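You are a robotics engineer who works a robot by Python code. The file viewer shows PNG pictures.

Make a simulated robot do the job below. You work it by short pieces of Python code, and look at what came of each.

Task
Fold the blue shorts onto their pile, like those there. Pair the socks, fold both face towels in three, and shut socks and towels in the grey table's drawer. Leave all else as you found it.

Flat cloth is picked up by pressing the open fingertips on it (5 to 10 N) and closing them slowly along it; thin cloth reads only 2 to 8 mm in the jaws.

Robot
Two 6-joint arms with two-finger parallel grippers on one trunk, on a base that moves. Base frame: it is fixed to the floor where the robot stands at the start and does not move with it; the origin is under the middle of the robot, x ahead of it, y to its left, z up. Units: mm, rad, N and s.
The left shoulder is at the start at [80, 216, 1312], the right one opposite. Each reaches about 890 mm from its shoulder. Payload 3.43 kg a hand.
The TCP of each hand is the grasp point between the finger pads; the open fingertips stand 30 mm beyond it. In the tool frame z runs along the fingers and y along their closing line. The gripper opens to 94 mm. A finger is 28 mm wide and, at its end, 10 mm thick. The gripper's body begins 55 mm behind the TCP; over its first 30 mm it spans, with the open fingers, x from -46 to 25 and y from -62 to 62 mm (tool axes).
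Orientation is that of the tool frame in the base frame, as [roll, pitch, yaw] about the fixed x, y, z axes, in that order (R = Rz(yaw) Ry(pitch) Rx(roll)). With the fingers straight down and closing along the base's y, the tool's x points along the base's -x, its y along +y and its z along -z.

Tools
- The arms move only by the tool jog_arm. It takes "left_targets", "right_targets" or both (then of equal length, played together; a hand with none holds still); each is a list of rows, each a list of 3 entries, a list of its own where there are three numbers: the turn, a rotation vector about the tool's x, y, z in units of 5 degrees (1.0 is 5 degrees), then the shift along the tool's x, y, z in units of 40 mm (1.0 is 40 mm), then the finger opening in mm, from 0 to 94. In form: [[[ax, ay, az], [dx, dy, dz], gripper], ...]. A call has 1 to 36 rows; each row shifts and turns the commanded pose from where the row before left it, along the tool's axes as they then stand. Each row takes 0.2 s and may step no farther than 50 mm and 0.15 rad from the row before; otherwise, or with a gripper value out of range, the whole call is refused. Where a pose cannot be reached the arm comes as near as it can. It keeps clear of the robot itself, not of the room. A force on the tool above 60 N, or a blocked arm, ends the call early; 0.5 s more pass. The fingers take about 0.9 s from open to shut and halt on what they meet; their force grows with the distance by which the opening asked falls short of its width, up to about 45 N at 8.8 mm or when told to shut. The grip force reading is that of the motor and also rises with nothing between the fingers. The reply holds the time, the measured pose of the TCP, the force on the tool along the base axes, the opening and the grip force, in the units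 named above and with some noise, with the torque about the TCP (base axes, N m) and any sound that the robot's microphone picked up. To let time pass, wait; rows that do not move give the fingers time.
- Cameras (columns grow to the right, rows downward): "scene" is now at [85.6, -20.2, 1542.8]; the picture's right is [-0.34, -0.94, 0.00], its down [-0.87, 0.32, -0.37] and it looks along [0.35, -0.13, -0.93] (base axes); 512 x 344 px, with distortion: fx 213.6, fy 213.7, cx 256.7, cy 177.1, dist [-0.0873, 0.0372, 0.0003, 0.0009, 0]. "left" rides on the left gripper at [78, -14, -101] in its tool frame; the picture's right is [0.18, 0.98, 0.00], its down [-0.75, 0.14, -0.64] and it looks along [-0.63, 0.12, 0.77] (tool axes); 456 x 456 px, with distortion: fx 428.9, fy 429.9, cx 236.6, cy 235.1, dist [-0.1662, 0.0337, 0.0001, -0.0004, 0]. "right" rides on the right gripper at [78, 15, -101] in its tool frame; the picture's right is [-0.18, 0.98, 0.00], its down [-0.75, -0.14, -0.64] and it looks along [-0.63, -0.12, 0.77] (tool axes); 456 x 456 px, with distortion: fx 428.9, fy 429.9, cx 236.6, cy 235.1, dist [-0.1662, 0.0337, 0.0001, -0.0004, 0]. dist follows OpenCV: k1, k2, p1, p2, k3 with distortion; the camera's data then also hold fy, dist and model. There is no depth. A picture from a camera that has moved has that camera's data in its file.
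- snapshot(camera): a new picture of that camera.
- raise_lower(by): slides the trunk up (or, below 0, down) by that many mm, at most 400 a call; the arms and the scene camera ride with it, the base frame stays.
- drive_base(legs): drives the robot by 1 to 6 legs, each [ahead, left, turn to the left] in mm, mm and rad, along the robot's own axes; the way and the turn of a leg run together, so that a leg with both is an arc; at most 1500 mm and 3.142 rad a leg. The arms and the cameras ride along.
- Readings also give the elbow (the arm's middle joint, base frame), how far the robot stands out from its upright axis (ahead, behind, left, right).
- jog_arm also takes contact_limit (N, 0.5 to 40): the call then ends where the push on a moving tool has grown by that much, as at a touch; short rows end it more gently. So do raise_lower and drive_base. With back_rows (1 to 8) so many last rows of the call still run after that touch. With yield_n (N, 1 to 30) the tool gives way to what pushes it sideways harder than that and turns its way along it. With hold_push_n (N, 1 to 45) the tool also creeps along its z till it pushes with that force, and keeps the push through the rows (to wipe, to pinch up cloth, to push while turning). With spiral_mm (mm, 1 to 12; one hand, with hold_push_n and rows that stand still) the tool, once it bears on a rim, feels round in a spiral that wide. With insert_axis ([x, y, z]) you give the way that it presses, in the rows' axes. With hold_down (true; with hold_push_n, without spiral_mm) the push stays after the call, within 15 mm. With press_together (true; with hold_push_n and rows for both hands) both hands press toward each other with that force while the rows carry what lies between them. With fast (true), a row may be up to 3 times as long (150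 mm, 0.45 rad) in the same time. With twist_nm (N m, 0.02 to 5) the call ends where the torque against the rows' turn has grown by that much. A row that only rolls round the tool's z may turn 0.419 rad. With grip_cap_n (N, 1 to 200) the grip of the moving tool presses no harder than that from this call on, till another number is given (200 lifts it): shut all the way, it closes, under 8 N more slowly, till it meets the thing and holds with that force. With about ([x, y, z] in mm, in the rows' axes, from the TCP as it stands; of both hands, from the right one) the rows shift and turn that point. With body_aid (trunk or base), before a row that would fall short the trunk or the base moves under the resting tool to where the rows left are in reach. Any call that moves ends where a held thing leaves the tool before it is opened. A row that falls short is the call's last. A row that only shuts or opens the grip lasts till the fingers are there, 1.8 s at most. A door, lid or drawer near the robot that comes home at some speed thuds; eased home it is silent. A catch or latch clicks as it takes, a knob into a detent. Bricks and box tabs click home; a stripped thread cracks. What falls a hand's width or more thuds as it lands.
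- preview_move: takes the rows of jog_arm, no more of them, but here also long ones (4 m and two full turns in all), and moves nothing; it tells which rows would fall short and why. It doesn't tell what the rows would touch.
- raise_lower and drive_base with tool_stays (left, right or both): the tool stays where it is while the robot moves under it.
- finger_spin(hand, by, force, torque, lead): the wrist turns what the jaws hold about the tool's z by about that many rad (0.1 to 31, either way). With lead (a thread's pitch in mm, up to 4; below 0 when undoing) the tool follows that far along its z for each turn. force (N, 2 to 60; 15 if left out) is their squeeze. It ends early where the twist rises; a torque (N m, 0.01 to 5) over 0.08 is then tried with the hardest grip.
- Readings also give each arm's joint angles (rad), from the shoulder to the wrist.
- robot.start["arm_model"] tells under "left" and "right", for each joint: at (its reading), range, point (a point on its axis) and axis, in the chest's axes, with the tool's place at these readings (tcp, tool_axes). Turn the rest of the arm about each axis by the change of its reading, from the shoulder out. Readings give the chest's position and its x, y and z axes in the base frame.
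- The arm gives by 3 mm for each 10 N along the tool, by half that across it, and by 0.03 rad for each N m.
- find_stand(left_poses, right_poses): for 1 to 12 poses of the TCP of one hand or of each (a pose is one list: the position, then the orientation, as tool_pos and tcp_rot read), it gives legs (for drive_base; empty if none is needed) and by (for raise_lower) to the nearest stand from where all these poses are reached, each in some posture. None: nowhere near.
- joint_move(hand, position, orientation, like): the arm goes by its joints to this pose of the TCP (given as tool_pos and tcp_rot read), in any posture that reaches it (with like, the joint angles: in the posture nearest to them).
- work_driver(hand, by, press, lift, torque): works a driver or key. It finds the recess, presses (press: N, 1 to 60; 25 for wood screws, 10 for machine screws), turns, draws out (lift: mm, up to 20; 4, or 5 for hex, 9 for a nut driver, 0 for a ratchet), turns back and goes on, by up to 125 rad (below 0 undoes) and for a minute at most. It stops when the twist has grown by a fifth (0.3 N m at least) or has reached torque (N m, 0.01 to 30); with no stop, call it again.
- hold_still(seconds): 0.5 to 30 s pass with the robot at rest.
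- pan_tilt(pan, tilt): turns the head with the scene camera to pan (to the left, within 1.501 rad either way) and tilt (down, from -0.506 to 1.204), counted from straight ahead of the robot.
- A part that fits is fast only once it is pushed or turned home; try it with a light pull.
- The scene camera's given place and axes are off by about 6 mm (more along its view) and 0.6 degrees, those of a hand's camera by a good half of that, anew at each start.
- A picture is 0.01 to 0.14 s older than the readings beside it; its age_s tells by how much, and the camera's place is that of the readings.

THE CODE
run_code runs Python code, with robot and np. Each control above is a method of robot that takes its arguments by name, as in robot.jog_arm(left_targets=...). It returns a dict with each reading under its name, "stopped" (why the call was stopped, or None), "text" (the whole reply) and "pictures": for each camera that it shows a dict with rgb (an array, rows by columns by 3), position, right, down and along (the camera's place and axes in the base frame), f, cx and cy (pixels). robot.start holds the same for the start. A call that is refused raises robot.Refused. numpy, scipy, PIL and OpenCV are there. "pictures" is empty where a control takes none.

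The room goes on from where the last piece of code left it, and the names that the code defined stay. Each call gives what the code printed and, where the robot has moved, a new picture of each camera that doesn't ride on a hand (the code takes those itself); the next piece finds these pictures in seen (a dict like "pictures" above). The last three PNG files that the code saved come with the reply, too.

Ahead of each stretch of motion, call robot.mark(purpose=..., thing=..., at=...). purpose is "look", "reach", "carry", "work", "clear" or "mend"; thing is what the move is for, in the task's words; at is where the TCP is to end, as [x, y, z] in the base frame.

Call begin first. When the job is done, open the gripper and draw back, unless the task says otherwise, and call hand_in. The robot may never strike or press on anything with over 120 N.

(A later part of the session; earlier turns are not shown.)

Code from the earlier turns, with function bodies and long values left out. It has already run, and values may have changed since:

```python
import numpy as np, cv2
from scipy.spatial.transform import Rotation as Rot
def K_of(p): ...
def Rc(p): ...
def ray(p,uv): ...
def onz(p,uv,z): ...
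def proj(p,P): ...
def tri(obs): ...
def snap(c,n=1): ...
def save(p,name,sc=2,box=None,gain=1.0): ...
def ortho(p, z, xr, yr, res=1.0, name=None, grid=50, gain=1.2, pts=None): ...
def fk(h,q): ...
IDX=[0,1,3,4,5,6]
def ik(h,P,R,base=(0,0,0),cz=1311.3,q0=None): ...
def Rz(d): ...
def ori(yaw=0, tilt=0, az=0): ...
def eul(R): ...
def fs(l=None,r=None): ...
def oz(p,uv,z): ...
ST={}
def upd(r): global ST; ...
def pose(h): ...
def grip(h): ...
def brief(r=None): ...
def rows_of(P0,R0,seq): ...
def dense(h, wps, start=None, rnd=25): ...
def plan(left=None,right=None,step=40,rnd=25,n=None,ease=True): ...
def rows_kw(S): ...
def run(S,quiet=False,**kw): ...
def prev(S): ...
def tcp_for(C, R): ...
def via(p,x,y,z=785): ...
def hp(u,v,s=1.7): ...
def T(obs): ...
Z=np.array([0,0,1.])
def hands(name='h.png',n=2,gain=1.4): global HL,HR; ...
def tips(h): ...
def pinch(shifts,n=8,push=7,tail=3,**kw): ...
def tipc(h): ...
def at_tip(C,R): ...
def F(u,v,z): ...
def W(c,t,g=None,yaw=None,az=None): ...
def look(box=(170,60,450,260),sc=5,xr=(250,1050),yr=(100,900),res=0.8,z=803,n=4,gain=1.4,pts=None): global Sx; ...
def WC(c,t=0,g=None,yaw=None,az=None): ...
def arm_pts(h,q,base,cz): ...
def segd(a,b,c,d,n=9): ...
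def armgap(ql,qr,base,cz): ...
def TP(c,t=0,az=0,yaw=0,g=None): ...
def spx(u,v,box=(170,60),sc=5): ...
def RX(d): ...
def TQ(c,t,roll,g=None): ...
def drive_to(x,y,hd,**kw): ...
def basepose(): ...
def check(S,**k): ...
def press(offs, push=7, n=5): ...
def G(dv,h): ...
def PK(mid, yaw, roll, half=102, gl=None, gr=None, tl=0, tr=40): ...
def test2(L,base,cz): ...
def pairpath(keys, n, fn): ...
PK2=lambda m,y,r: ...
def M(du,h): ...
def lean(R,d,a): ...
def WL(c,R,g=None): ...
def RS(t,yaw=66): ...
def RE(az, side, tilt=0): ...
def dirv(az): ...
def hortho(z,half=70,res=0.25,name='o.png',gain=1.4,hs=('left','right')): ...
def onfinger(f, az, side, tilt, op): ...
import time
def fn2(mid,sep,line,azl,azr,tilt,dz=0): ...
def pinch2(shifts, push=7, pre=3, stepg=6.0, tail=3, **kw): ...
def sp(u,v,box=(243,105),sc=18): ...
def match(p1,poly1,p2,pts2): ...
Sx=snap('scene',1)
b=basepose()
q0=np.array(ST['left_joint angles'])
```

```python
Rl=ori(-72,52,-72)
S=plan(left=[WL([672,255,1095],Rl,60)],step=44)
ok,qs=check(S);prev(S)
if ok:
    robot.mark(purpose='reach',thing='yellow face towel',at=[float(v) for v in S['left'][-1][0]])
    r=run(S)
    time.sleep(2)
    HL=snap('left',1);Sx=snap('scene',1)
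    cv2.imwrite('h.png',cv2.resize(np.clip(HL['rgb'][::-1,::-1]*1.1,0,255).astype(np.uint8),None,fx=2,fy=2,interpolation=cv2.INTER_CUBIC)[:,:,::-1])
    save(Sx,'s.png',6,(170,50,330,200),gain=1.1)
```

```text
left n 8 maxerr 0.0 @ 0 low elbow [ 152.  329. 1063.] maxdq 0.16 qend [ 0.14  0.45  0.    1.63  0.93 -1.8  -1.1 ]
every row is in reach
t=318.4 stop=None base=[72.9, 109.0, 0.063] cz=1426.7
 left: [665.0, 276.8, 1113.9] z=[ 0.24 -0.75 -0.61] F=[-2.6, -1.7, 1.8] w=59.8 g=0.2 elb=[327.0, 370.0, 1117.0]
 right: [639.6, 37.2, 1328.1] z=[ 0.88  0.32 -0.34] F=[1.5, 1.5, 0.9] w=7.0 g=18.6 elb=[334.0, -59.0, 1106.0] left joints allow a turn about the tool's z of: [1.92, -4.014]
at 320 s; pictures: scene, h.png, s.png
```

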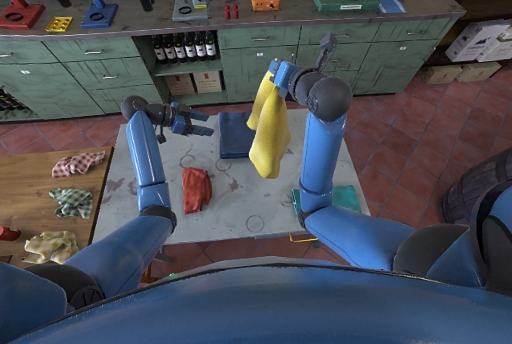

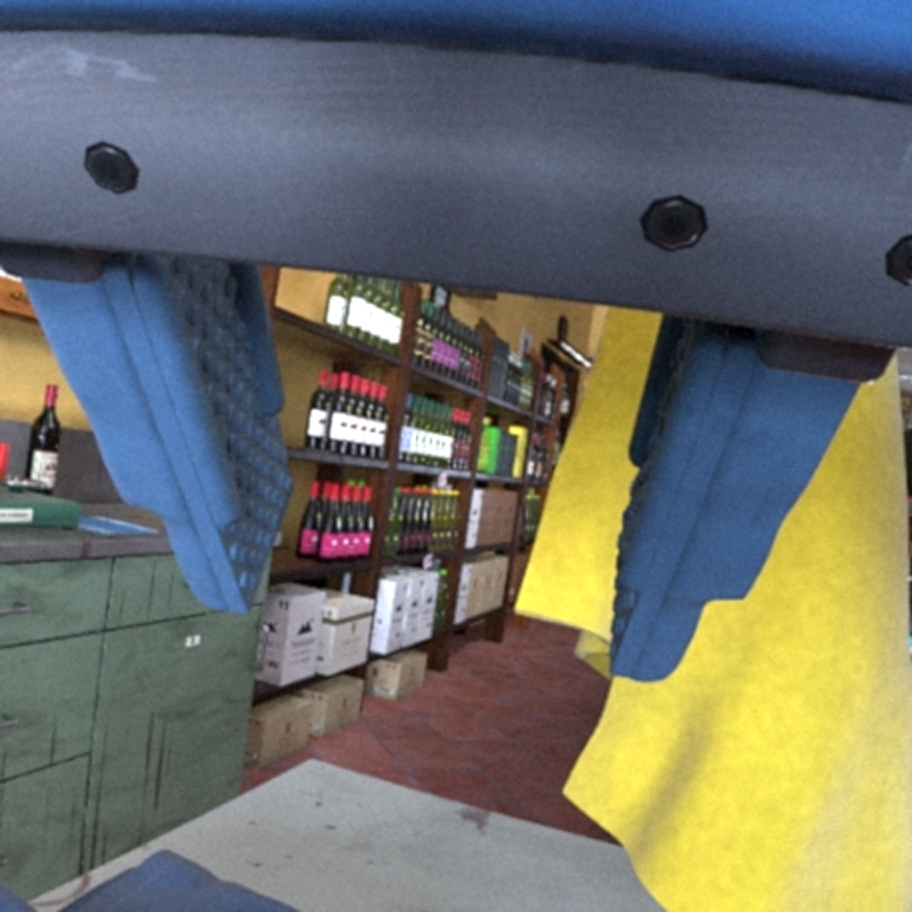

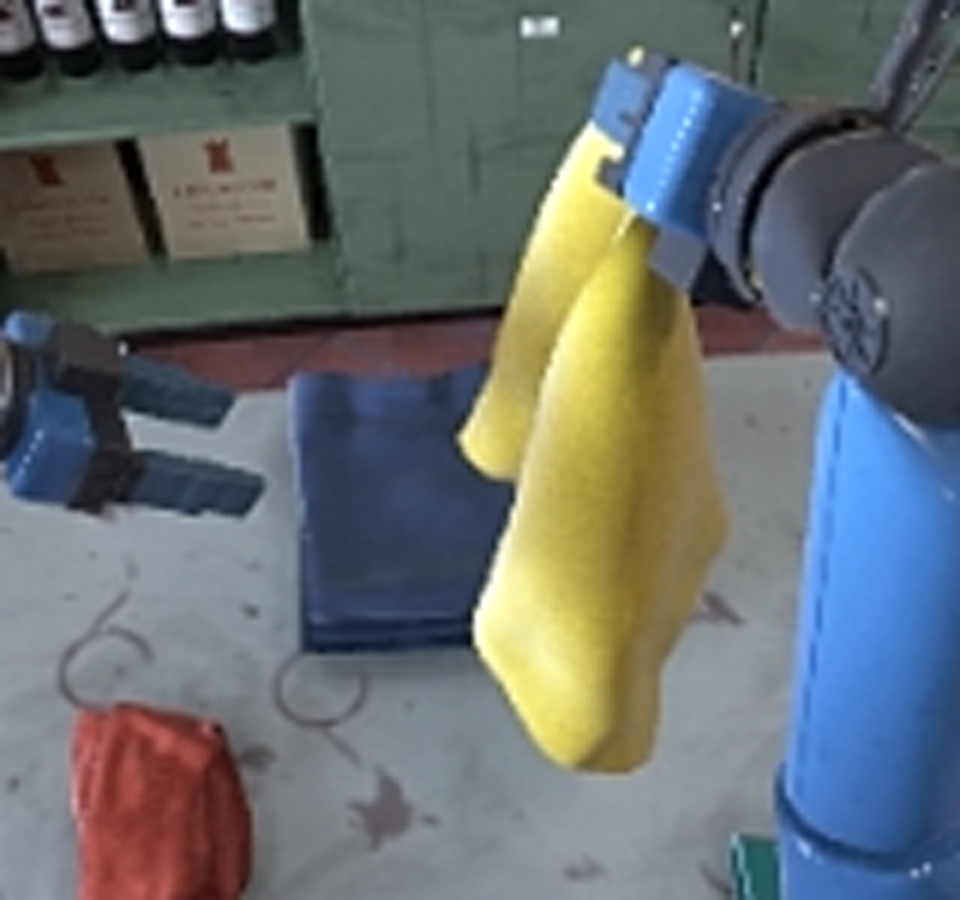

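```python
def fl(u,v,s=2): return (455-((u+.5)/s-.5),455-((v+.5)/s-.5))
time.sleep(3)
HL=snap('left',1);Sx=snap('scene',1);A1=HL;B1=Sx
cv2.imwrite('h.png',cv2.resize(np.clip(HL['rgb'][::-1,::-1][140:420,220:400]*1.0,0,255).astype(np.uint8),None,fx=4,fy=4,interpolation=cv2.INTER_CUBIC)[:,:,::-1])
save(Sx,'s.png',14,(235,65,285,140),gain=1.0)
X=T([(HL,fl(515,611)),(Sx,sp(458,440,(170,50),6))]);print(np.linalg.norm(X-tipc('right')))
```

```text
[ 696.1  130.  1068.8] [3. 3.]
264.17996762499297
at 320 s; pictures: h.png, s.png
```

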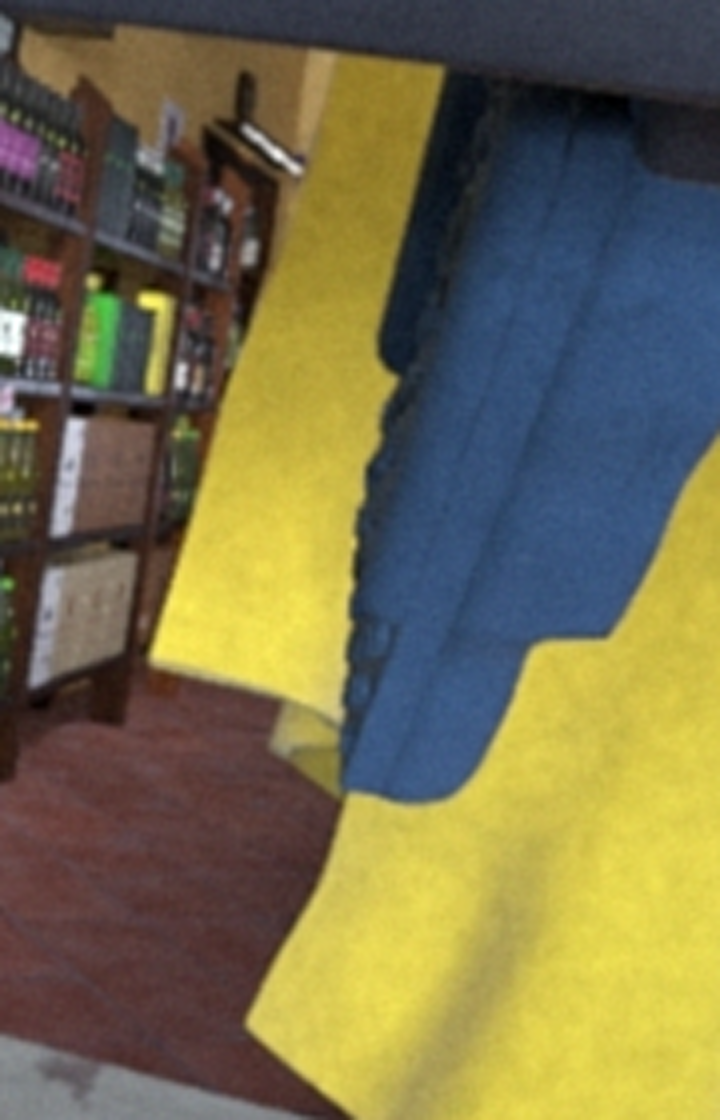

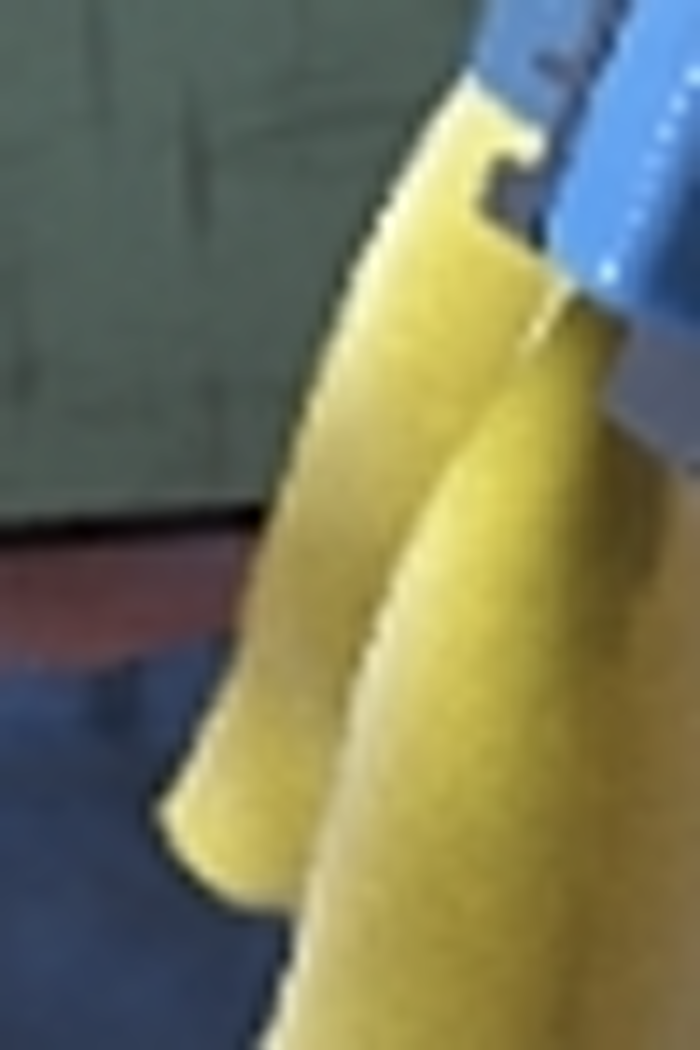

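```python
def flc(u,v,o=(220,140),s=4): return (455-(o[0]+(u+.5)/s-.5),455-(o[1]+(v+.5)/s-.5))
spc=lambda u,v: sp(u,v,(235,65),14)
T([(A1,flc(150,662)),(B1,spc(156,817))])
print('long edge');match(B1,[spc(*a) for a in [(156,817),(190,875),(235,906),(295,913)]],A1,[flc(*a) for a in [(210,678),(270,695),(340,730)]])
print('short edge');match(B1,[spc(*a) for a in [(156,817),(200,745),(238,670),(255,560),(295,440),(350,280)]],A1,[flc(*a) for a in [(180,560),(215,440),(275,260),(335,60)]])
b=basepose();q0=np.array(ST['left_joint angles'])
for az in (-80,-95,-110,-125):
    for tl in (75,90,100):
        R=ori(az,tl,az);tip=np.array([690,112,1082.])
        q,e=ik('left',at_tip(tip,R),R,b,1427,q0);print(az,tl,np.round(q[IDX],2).tolist(),round(e))
```

```text
[ 696.   130.9 1069.1] [2.9 2.9]
long edge
[183. 146.] [ 688.  129. 1070.] [0.1 0.1]
[168. 142.] [ 679.  125. 1069.] [0. 0.]
[150. 133.] [ 670.  114. 1064.] [0. 0.]
short edge
[190. 175.] [ 700.  118. 1087.] [0.1 0.1]
[182. 205.] [ 699.  110. 1107.] [0.2 0.2]
[167. 250.] [ 694.  106. 1139.] [0.2 0.2]
[152. 300.] [ 691.   98. 1177.] [0.1 0.1]
-80 75 [-0.05, 0.45, 1.31, 1.28, -1.46, -1.34] 0
-80 90 [-0.04, 0.45, 1.12, 1.57, -1.42, -1.57] 0
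-80 100 [-0.04, 0.48, 0.94, 1.77, -1.44, -1.74] 0
-95 75 [-0.05, 0.66, 0.96, 1.31, -1.68, -1.55] 0
-95 90 [-0.03, 0.72, 0.66, 1.55, -1.68, -1.76] 0
-95 100 [-0.04, 0.87, 0.22, 1.68, -1.73, -2.03] 4
-110 75 [-0.07, 1.04, 0.22, 1.21, -1.79, -1.97] 4
-110 90 [-0.05, 0.97, 0.22, 1.42, -1.82, -1.98] 25
-110 100 [-0.05, 0.92, 0.22, 1.57, -1.83, -1.98] 39
-125 75 [-0.1, 1.08, 0.22, 1.11, -1.88, -2.03] 39
-125 90 [-0.08, 1.01, 0.22, 1.32, -1.92, -1.99] 61
-125 100 [-0.07, 0.96, 0.22, 1.47, -1.94, -1.95] 75
at 320 s; pictures: none, as the robot has not moved
```

```python
qr=np.array(ST['right_joint angles']);Pr,Rr=pose('right');cr=tipc('right');print(qr)
for a in (30,40,50,60):
    R=Rz(a)@Rr;tip=np.array([655,45,1318.])
    q,e=ik('right',at_tip(tip,R),R,b,1427,qr)
    c4=tip+Rz(a)@(np.array([696,131,1069.])-cr)
    az=-152+a;Rl_=ori(az,90,az);ql,el=ik('left',at_tip(c4+dirv(az)*22+Z*16,Rl_),Rl_,b,1427,q0)
    print(a,np.round(q[IDX],2).tolist(),round(e),np.round(c4),np.round(ql[IDX],2).tolist(),round(el))
```

```text
[-0.175  0.391  0.     2.452  0.108 -1.625 -2.644]
30 [0.13, 0.46, 2.29, 0.87, -1.68, -2.92] 0 [ 639.  133. 1069.] [-0.08, 0.98, 0.18, 1.33, -2.01, -2.05] 13
40 [0.18, 0.52, 2.18, 1.06, -1.73, -3.0] 4 [ 624.  129. 1069.] [-0.07, 0.67, 0.75, 1.51, -1.94, -1.73] 0
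50 [0.2, 0.59, 2.08, 1.2, -1.81, -3.0] 21 [ 610.  122. 1069.] [-0.06, 0.47, 1.11, 1.57, -1.78, -1.57] 0
60 [0.21, 0.66, 1.98, 1.32, -1.89, -3.0] 39 [ 597.  113. 1069.] [-0.07, 0.31, 1.35, 1.57, -1.59, -1.48] 0
at 320 s; pictures: none, as the robot has not moved
```

```python
Rn=Rz(45)@Rr@Rot.from_euler('z',10,degrees=True).as_matrix()
Rl=ori(-100,88,-100)
S=plan(right=[WL([655,45,1318],Rn)],left=[WL([640,240,1088],Rl,70)],n=12)
ok,qs=check(S);prev(S)
if ok:
    robot.mark(purpose='reach',thing='yellow face towel',at=[float(v) for v in S['left'][-1][0]])
    r=run(S)
    time.sleep(3)
```

```text
left n 12 maxerr 0.0 @ 5 low elbow [ 327.  372. 1117.] maxdq 0.1 qend [ 0.19  0.64  0.    0.86  1.5  -1.99 -1.67]
right n 12 maxerr 0.0 @ 10 low elbow [ 336.  -64. 1107.] maxdq 0.11 qend [ 0.2   0.54  0.    2.11  1.15 -1.75 -2.91]
every row is in reach
t=323.5 stop=None base=[72.9, 109.0, 0.063] cz=1426.7
 left: [645.4, 269.2, 1088.3] z=[-0.17 -0.98 -0.04] F=[-0.3, 1.3, -0.1] w=69.8 g=0.0 elb=[376.0, 392.0, 1156.0]
 right: [644.4, 20.0, 1328.0] z=[ 0.4   0.85 -0.34] F=[-0.5, -0.3, -0.6] w=7.0 g=19.0 elb=[382.0, -130.0, 1136.0] left joints allow a turn about the tool's z of: [1.222, -4.538] right joints allow a turn about the tool's z of: [5.76, 0.0]
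at 324 s; pictures: scene
```

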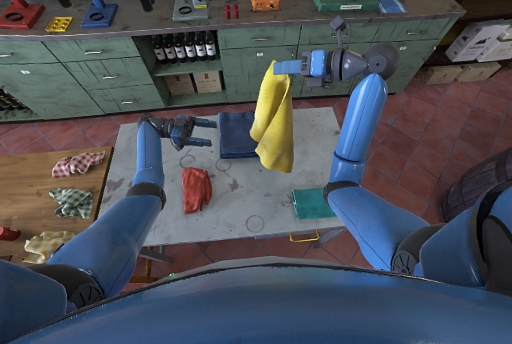

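```python
time.sleep(3)
def lookL(box=(170,50,330,200),sc=6):
    global HL,Sx
    HL=snap('left',1);Sx=snap('scene',1)
    cv2.imwrite('h.png',cv2.resize(np.clip(HL['rgb'][::-1,::-1]*1.0,0,255).astype(np.uint8),None,fx=2,fy=2,interpolation=cv2.INTER_CUBIC)[:,:,::-1])
    save(Sx,'s.png',sc,box,gain=1.0)
lookL()
```

```text
at 325 s; pictures: h.png, s.png
```

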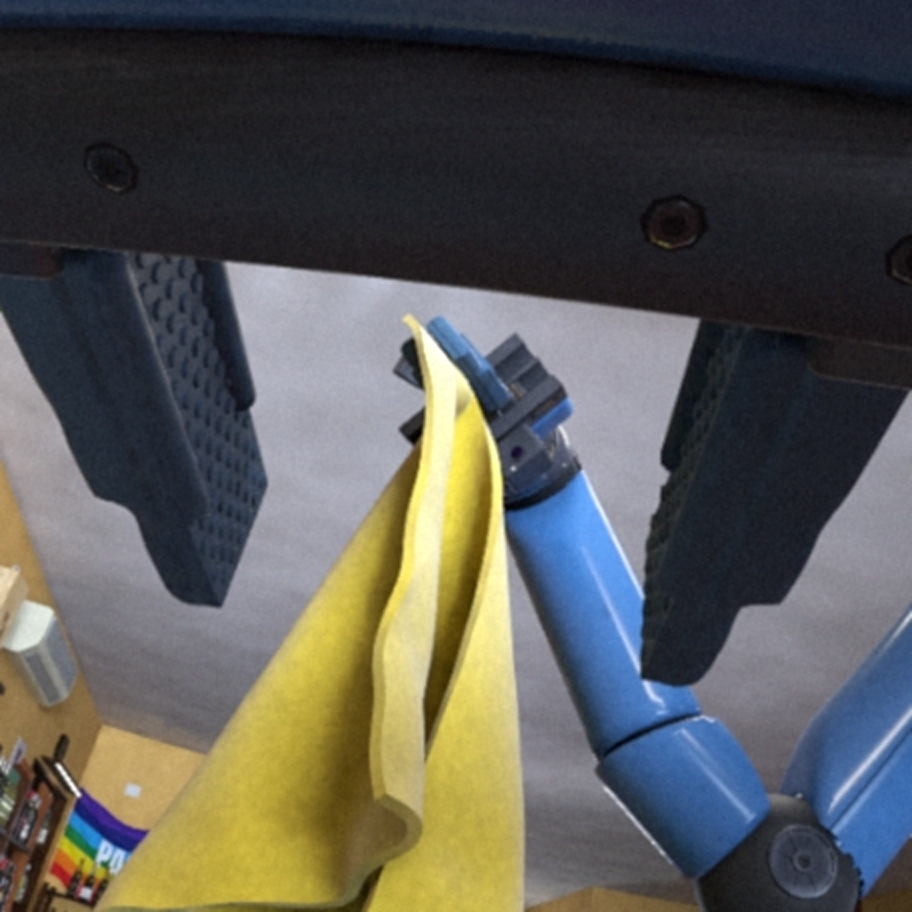

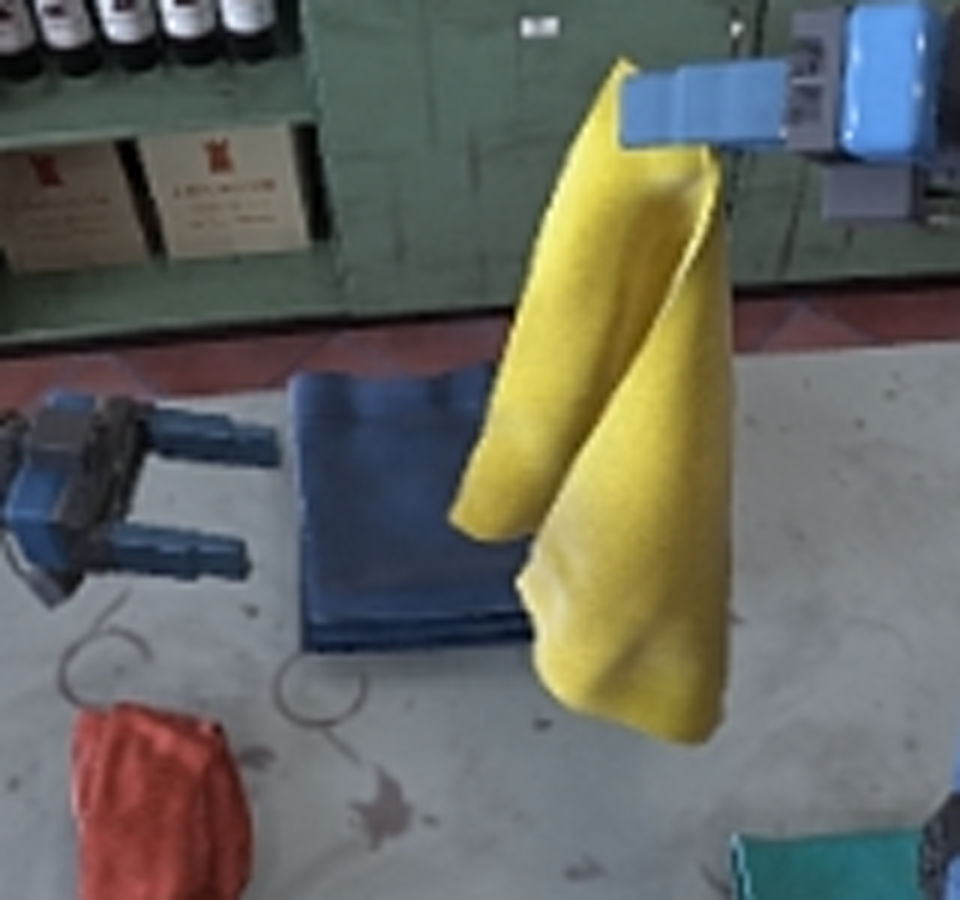

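```python
lookL()
s6=lambda u,v: sp(u,v,(170,50),6)
X=T([(HL,fl(378,798)),(Sx,s6(447,517))])
print('long edge');match(Sx,[s6(*a) for a in [(447,517),(470,537),(495,541),(530,536)]],HL,[fl(*a) for a in [(405,812),(415,832),(395,856)]])
print('short edge');match(Sx,[s6(*a) for a in [(447,517),(462,475),(483,435),(500,360),(530,250)]],HL,[fl(*a) for a in [(376,740),(378,660),(402,585)]])
# check on the scene camera: the left fingertips
tp=tips('left');print(np.round(tp));print([np.round((np.array(proj(Sx,p)).ravel()-[170,50]+.5)*6).tolist() for p in tp])
```

```text
[ 636.1  136.9 1070. ] [2.1 2.1]
long edge
[253.  49.] [ 630.  133. 1070.] [0. 0.]
[248.  39.] [ 625.  127. 1067.] [0.1 0.1]
[258.  27.] [ 629.  126. 1059.] [0. 0.]
short edge
[267.  85.] [ 641.  129. 1089.] [0.1 0.1]
[266. 125.] [ 646.  116. 1118.] [0.1 0.1]
[254. 163.] [ 644.  110. 1150.] [0. 0.]
[[ 606.  246. 1073.]
 [ 606.  245. 1101.]
 [ 675.  234. 1073.]
 [ 675.  233. 1101.]]
[[255.0, 559.0], [247.0, 529.0], [282.0, 464.0], [276.0, 432.0]]
at 325 s; pictures: h.png, s.png
```

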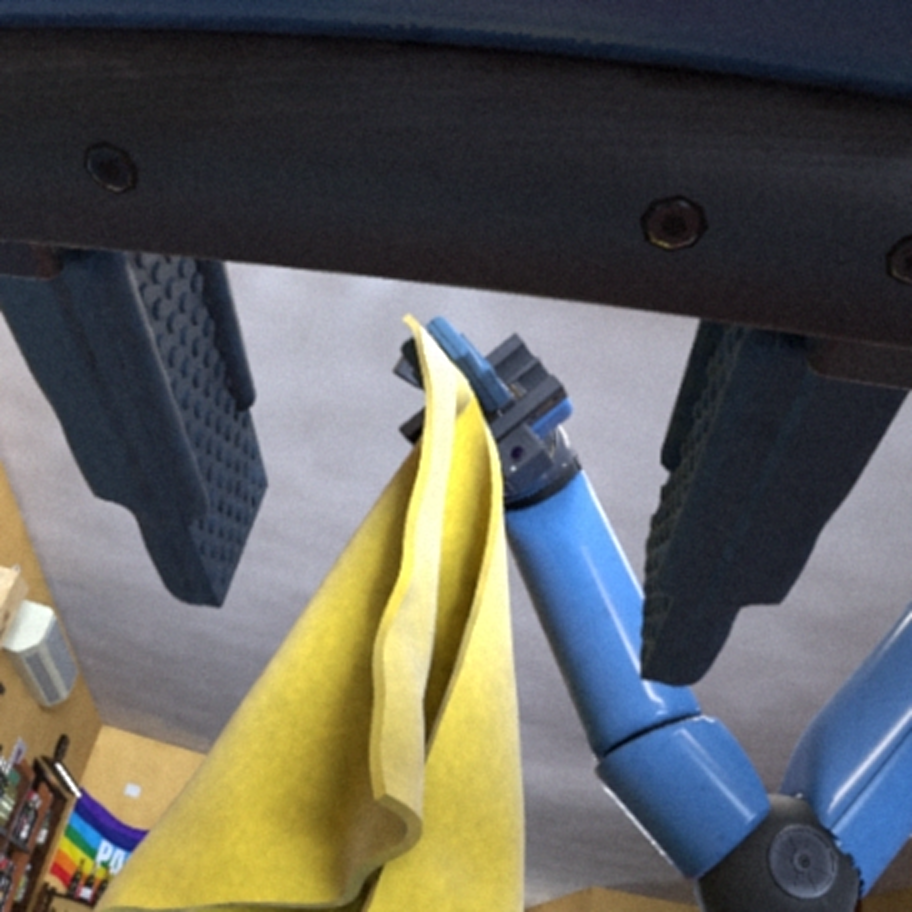

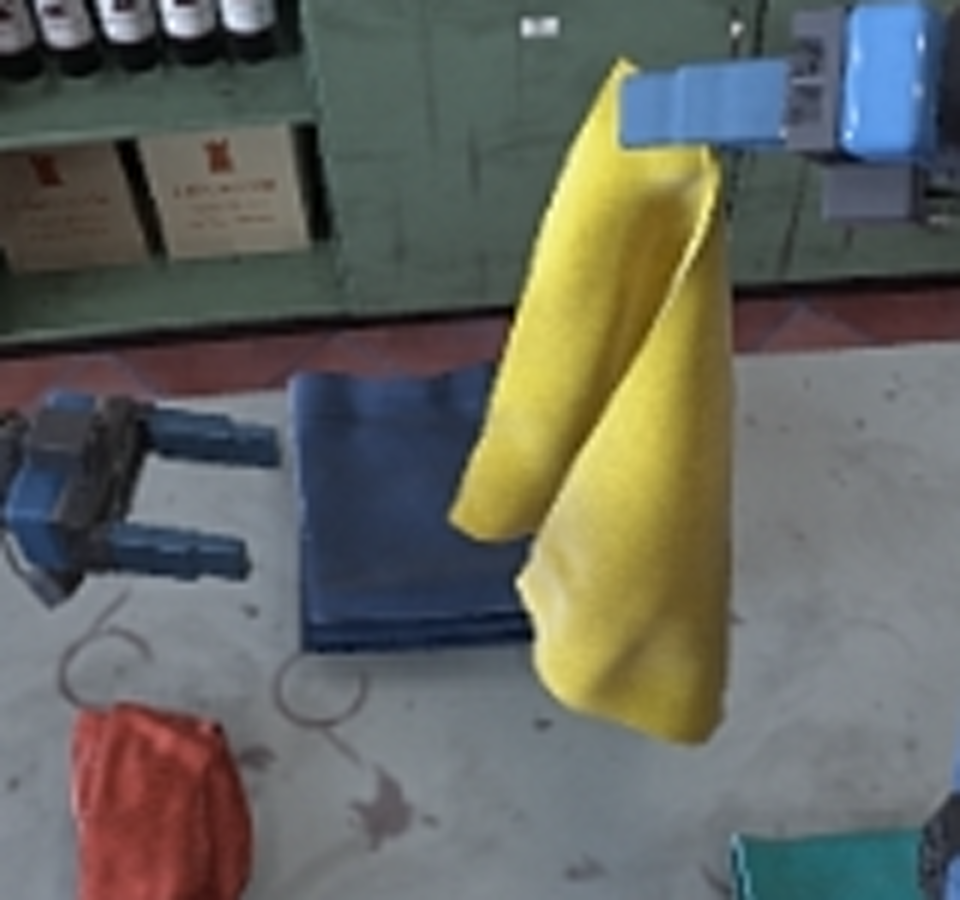

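```python
Rl=ori(-104,81,-104)
tgt=np.array([631,104,1080.])
S=plan(left=[WL(tgt-Rl[:,2]*55,Rl,52),WL(tgt,Rl,52)],step=24,rnd=15)
ok,qs=check(S);prev(S)
if ok:
    robot.mark(purpose='reach',thing='yellow face towel',at=[float(v) for v in S['left'][-1][0]])
    r=run(S);lookL((210,70,310,170),9)
```

```text
left n 7 maxerr 0.0 @ 2 low elbow [ 368.  330. 1143.] maxdq 0.04 qend [-0.06  0.58  0.    1.03  1.42 -1.81 -1.58]
every row is in reach
t=326.6 stop=None base=[72.9, 109.0, 0.063] cz=1426.7
 left: [638.3, 132.6, 1084.8] z=[-0.24 -0.96 -0.15] F=[-1.9, 1.1, -0.5] w=52.8 g=0.1 elb=[368.0, 330.0, 1143.0]
 right: [644.6, 20.1, 1327.9] z=[ 0.4   0.85 -0.34] F=[-0.6, -0.3, -0.7] w=7.0 g=18.8 elb=[382.0, -130.0, 1135.0] left joints allow a turn about the tool's z of: [1.396, -4.538]
at 327 s; pictures: scene, h.png, s.png
```

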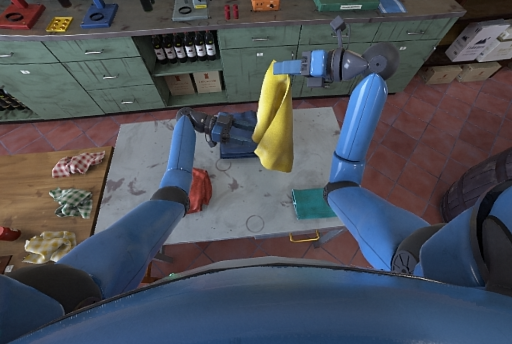

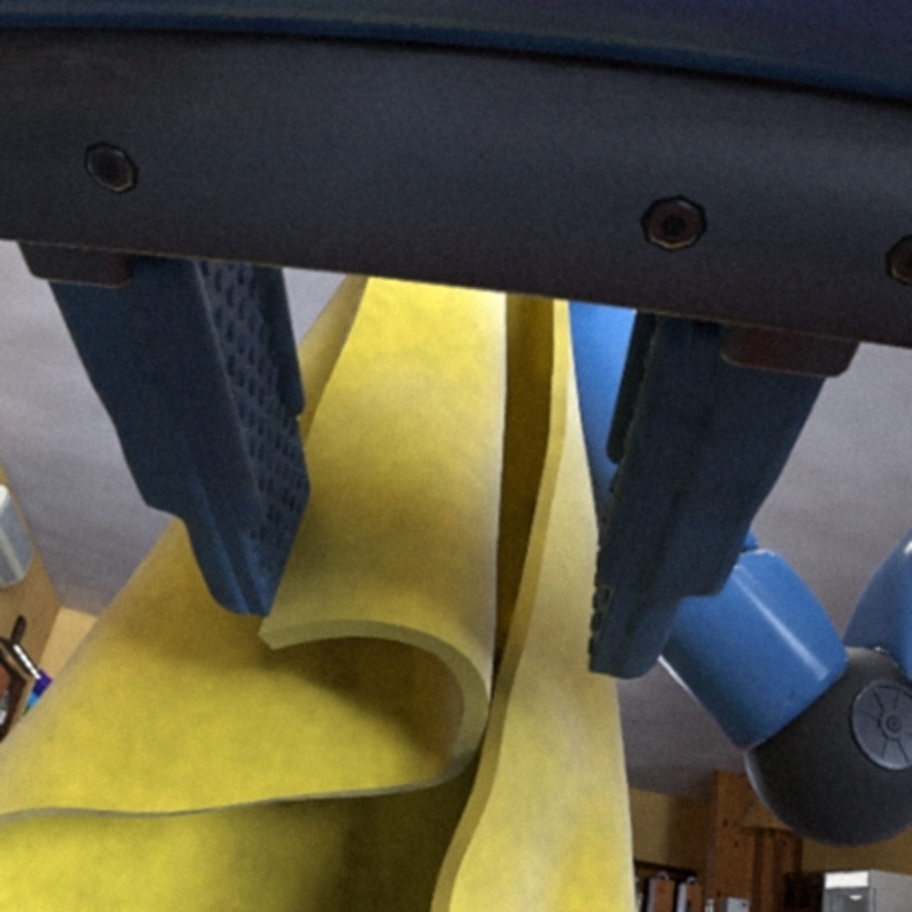

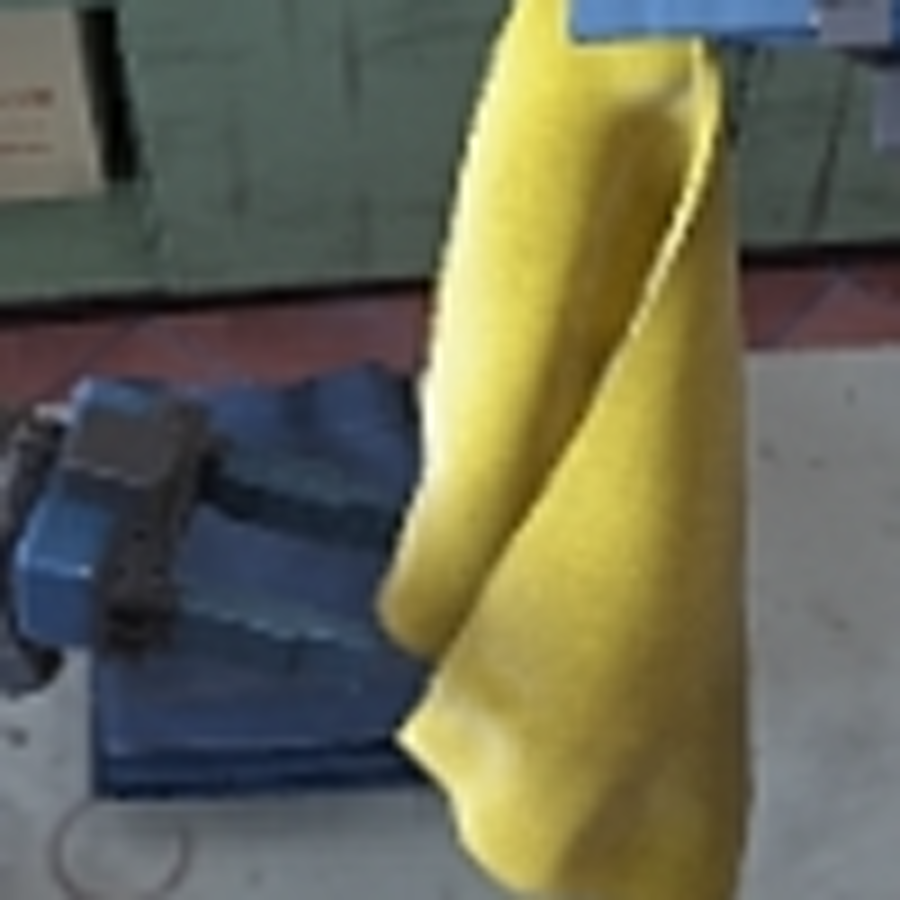

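```python
A3=HL;B3=Sx
P,R=pose('left');tc=tipc('left')
def loc(X): return np.round(R.T@(X-tc),0)
# ray of each edge point, cut with planes at several heights; shown in the tool frame (x down, y, z depth past the tips)
for name,uv in [('corner',(265,635)),('mid',(370,628)),('bend',(450,655)),('crest',(487,705)),('back',(440,780)),('back2',(250,808)),('nearlobe',(505,700)),('nearlobe2',(545,500))]:
    print(name,[(z,loc(onz(A3,fl(*uv),z)[0]).tolist()) for z in (1055,1065,1075,1085)])
print(R,tc)
s9=lambda u,v: sp(u,v,(210,70),9)
for uv in [(378,605),(400,645),(430,662),(398,738),(425,480)]:
    print(uv,[(z,loc(onz(B3,s9(*uv),z)[0]).tolist()) for z in (1000,1060,1080)])
```

```text
corner [(1055, [30.0, 19.0, -28.0]), (1065, [15.0, 29.0, 5.0]), (1075, [-1.0, 39.0, 39.0]), (1085, [-16.0, 50.0, 72.0])]
mid [(1055, [32.0, 3.0, -39.0]), (1065, [17.0, 8.0, -9.0]), (1075, [2.0, 14.0, 20.0]), (1085, [-13.0, 19.0, 50.0])]
bend [(1055, [31.0, -7.0, -34.0]), (1065, [16.0, -4.0, -2.0]), (1075, [1.0, -2.0, 29.0]), (1085, [-14.0, 0.0, 61.0])]
crest [(1055, [27.0, -12.0, -12.0]), (1065, [11.0, -11.0, 26.0]), (1075, [-5.0, -11.0, 65.0]), (1085, [-21.0, -10.0, 103.0])]
back [(1055, [16.0, -3.0, 64.0]), (1065, [-4.0, 0.0, 127.0]), (1075, [-24.0, 4.0, 190.0]), (1085, [-44.0, 7.0, 253.0])]
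back2 [(1055, [-12.0, 84.0, 241.0]), (1065, [-40.0, 116.0, 360.0]), (1075, [-69.0, 147.0, 480.0]), (1085, [-97.0, 179.0, 599.0])]
nearlobe [(1055, [28.0, -14.0, -17.0]), (1065, [12.0, -15.0, 20.0]), (1075, [-4.0, -15.0, 57.0]), (1085, [-20.0, -15.0, 94.0])]
nearlobe2 [(1055, [38.0, -15.0, -78.0]), (1065, [25.0, -15.0, -61.0]), (1075, [12.0, -16.0, -44.0]), (1085, [-1.0, -16.0, -26.0])]
[[ 0.03861147  0.97077434 -0.23686778]
 [ 0.14824493 -0.23998639 -0.95939042]
 [-0.98819664  0.00192903 -0.1531786 ]] [ 631.19396668  103.81828748 1080.20464204]
(378, 605) [(1000, [82.0, 48.0, -7.0]), (1060, [21.0, 3.0, -5.0]), (1080, [1.0, -12.0, -4.0])]
(400, 645) [(1000, [80.0, 29.0, 7.0]), (1060, [19.0, -14.0, 8.0]), (1080, [-1.0, -29.0, 8.0])]
(430, 662) [(1000, [78.0, 23.0, 21.0]), (1060, [17.0, -20.0, 20.0]), (1080, [-3.0, -34.0, 20.0])]
(398, 738) [(1000, [79.0, -18.0, 16.0]), (1060, [18.0, -57.0, 16.0]), (1080, [-2.0, -70.0, 16.0])]
(425, 480) [(1000, [82.0, 120.0, -1.0]), (1060, [21.0, 69.0, 0.0]), (1080, [0.0, 51.0, 1.0])]
at 327 s; pictures: none, as the robot has not moved
```

```python
x_,y_,z_=R.T
S={'left':[WL(tc+y_*5-z_*2,R,66),WL(tc+y_*9+z_*2,R,68),WL(tc+y_*9+z_*12+x_*1,R,68),WL(tc+y_*9+z_*22+x_*2,R,68)]}
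robot.mark(purpose='reach',thing='yellow face towel',at=[float(v) for v in S['left'][-1][0]])
r=run(S);lookL((210,70,310,170),9)
```

```text
t=328.2 stop=None base=[72.9, 109.0, 0.063] cz=1426.7
 left: [640.7, 109.5, 1079.9] z=[-0.24 -0.96 -0.15] F=[-0.6, 1.4, -0.2] w=67.8 g=0.0 elb=[372.0, 321.0, 1147.0]
 right: [644.3, 19.7, 1328.0] z=[ 0.4   0.85 -0.34] F=[-0.6, -0.3, -0.7] w=7.0 g=19.0 elb=[382.0, -130.0, 1135.0] left joints allow a turn about the tool's z of: [1.396, -4.538]
at 329 s; pictures: scene, h.png, s.png
```

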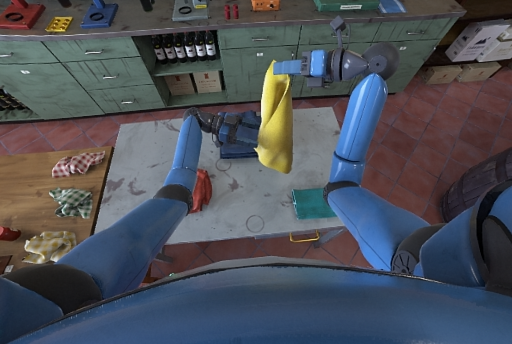

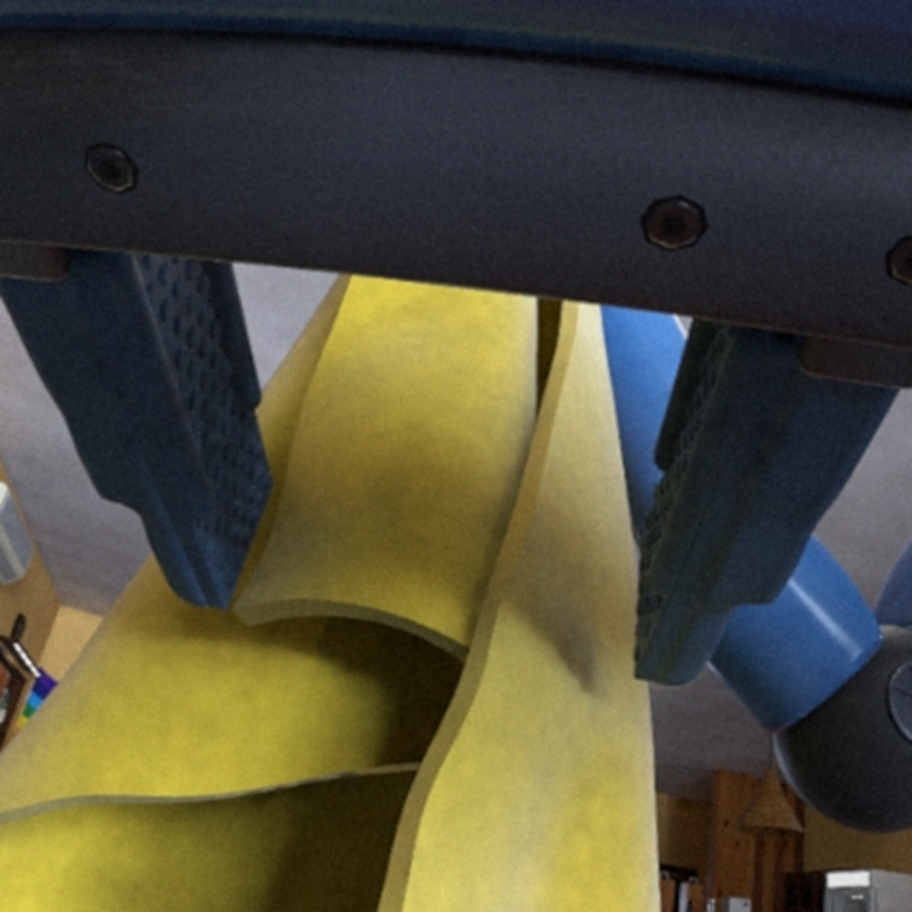

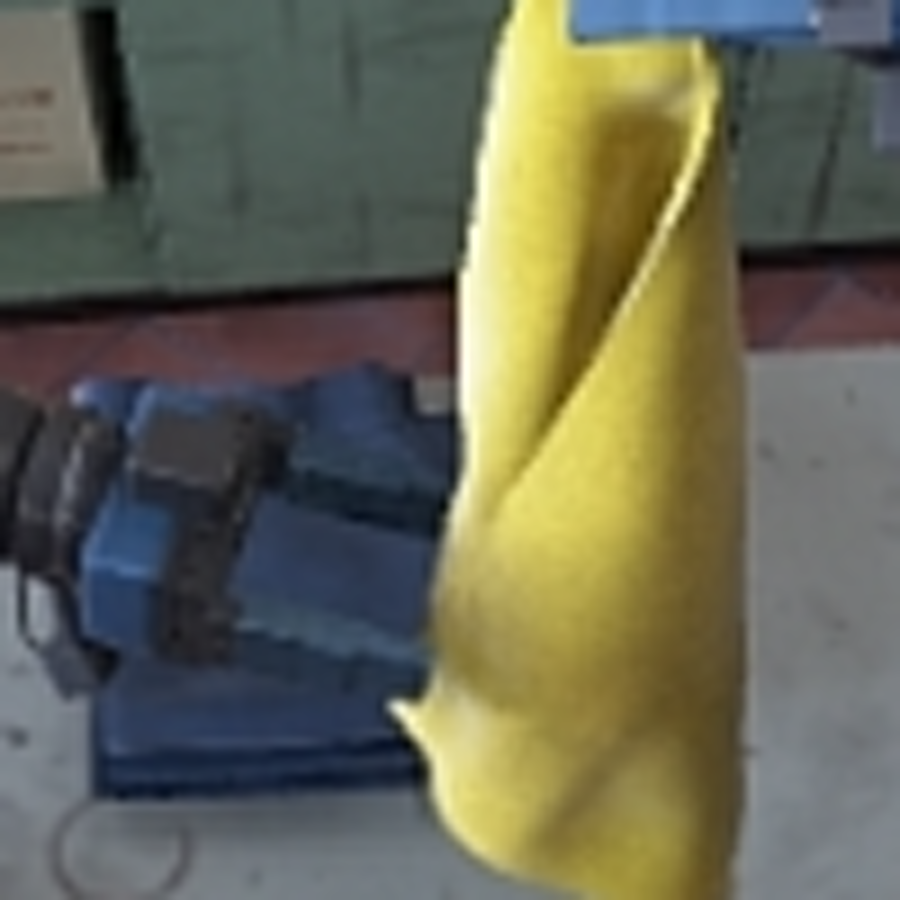

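```python
tc=tipc('left')
S=plan(left=[WL(tc-z_*55,R,90)],n=5)
robot.mark(purpose='mend',thing='yellow face towel',at=[float(v) for v in S['left'][-1][0]])
r=run(S);time.sleep(2)
```

```text
t=330.1 stop=None base=[72.9, 109.0, 0.063] cz=1426.7
 left: [654.2, 162.5, 1088.1] z=[-0.24 -0.96 -0.15] F=[-2.0, 0.3, 0.2] w=89.8 g=0.0 elb=[385.0, 343.0, 1158.0]
 right: [644.5, 20.2, 1328.0] z=[ 0.4   0.85 -0.34] F=[-0.6, -0.3, -0.7] w=7.0 g=18.6 elb=[382.0, -130.0, 1135.0] left joints allow a turn about the tool's z of: [1.396, -4.538]
at 330 s; pictures: scene
```

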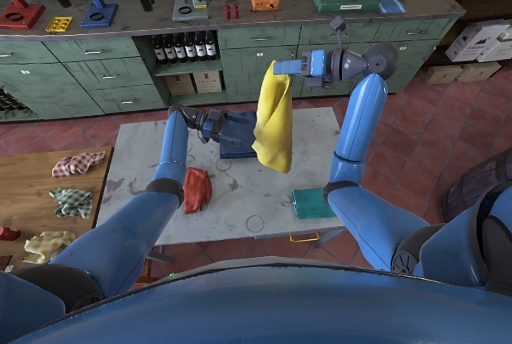

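```python
time.sleep(2);lookL((210,70,310,170),9);A4=HL;B4=Sx;print(tipc('left'))
```

```text
[ 647.12069897  133.71174283 1083.50437753]
at 334 s; pictures: h.png, s.png
```

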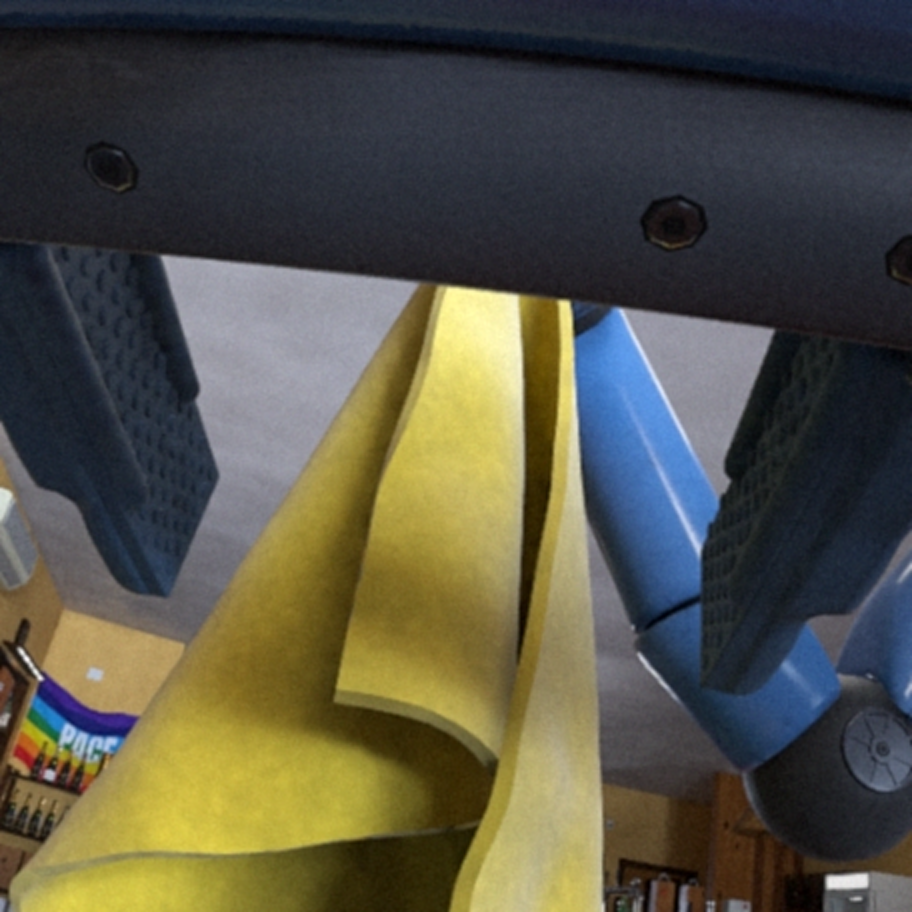

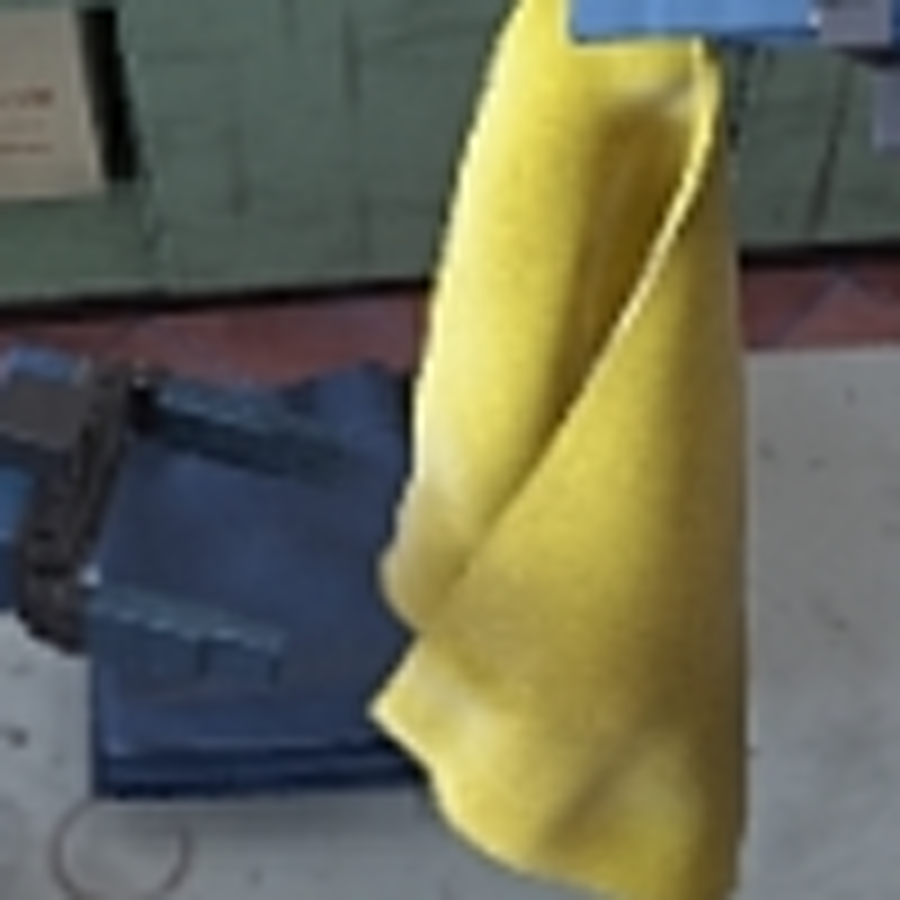

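```python
time.sleep(2);lookL((235,105,280,160),18);A4=HL;B4=Sx
P,R=pose('left');tc=tipc('left')
for name,uv in [('corner',(337,697)),('mid',(420,712)),('bend',(490,758)),('nearlobe',(505,760)),('nearlobe2',(535,600)),('short',(365,560))]:
    print(name,[(z,loc(onz(A4,fl(*uv),z)[0]).tolist()) for z in (1055,1062,1069,1076)])
for uv in [(380,575),(392,605),(418,635),(372,712),(398,520),(470,560)]:
    print(uv,[(z,loc(onz(B4,s9(*uv),z)[0]).tolist()) for z in (930,1060,1075,1100)])
T([(A4,fl(337,697)),(B4,s9(380,570))])
```

```text
corner [(1055, [31.0, 10.0, -14.0]), (1062, [19.0, 16.0, 15.0]), (1069, [8.0, 22.0, 45.0]), (1076, [-4.0, 27.0, 75.0])]
mid [(1055, [31.0, -2.0, -14.0]), (1062, [19.0, 0.0, 15.0]), (1069, [8.0, 3.0, 45.0]), (1076, [-4.0, 6.0, 74.0])]
bend [(1055, [27.0, -13.0, 11.0]), (1062, [15.0, -13.0, 46.0]), (1069, [2.0, -13.0, 82.0]), (1076, [-11.0, -13.0, 118.0])]
nearlobe [(1055, [27.0, -16.0, 10.0]), (1062, [15.0, -16.0, 46.0]), (1069, [2.0, -17.0, 81.0]), (1076, [-11.0, -18.0, 117.0])]
nearlobe2 [(1055, [39.0, -15.0, -65.0]), (1062, [29.0, -16.0, -48.0]), (1069, [19.0, -16.0, -31.0]), (1076, [10.0, -16.0, -14.0])]
short [(1055, [39.0, 0.0, -68.0]), (1062, [30.0, 3.0, -52.0]), (1069, [20.0, 7.0, -35.0]), (1076, [11.0, 10.0, -19.0])]
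(380, 575) [(930, [152.0, 110.0, 21.0]), (1060, [20.0, 9.0, 26.0]), (1075, [5.0, -3.0, 26.0]), (1100, [-21.0, -22.0, 27.0])]
(392, 605) [(930, [151.0, 93.0, 31.0]), (1060, [19.0, -5.0, 34.0]), (1075, [3.0, -16.0, 34.0]), (1100, [-22.0, -35.0, 34.0])]
(418, 635) [(930, [148.0, 78.0, 46.0]), (1060, [17.0, -17.0, 46.0]), (1075, [1.0, -28.0, 46.0]), (1100, [-24.0, -46.0, 46.0])]
(372, 712) [(930, [150.0, 31.0, 35.0]), (1060, [18.0, -55.0, 37.0]), (1075, [3.0, -65.0, 37.0]), (1100, [-23.0, -82.0, 37.0])]
(398, 520) [(930, [152.0, 144.0, 23.0]), (1060, [20.0, 38.0, 27.0]), (1075, [4.0, 25.0, 28.0]), (1100, [-21.0, 5.0, 28.0])]
(470, 560) [(930, [146.0, 127.0, 62.0]), (1060, [15.0, 23.0, 59.0]), (1075, [-0.0, 12.0, 59.0]), (1100, [-26.0, -8.0, 58.0])]
[ 656.3  109.9 1061.5] [3.6 3.6]
at 334 s; pictures: h.png, s.png
```

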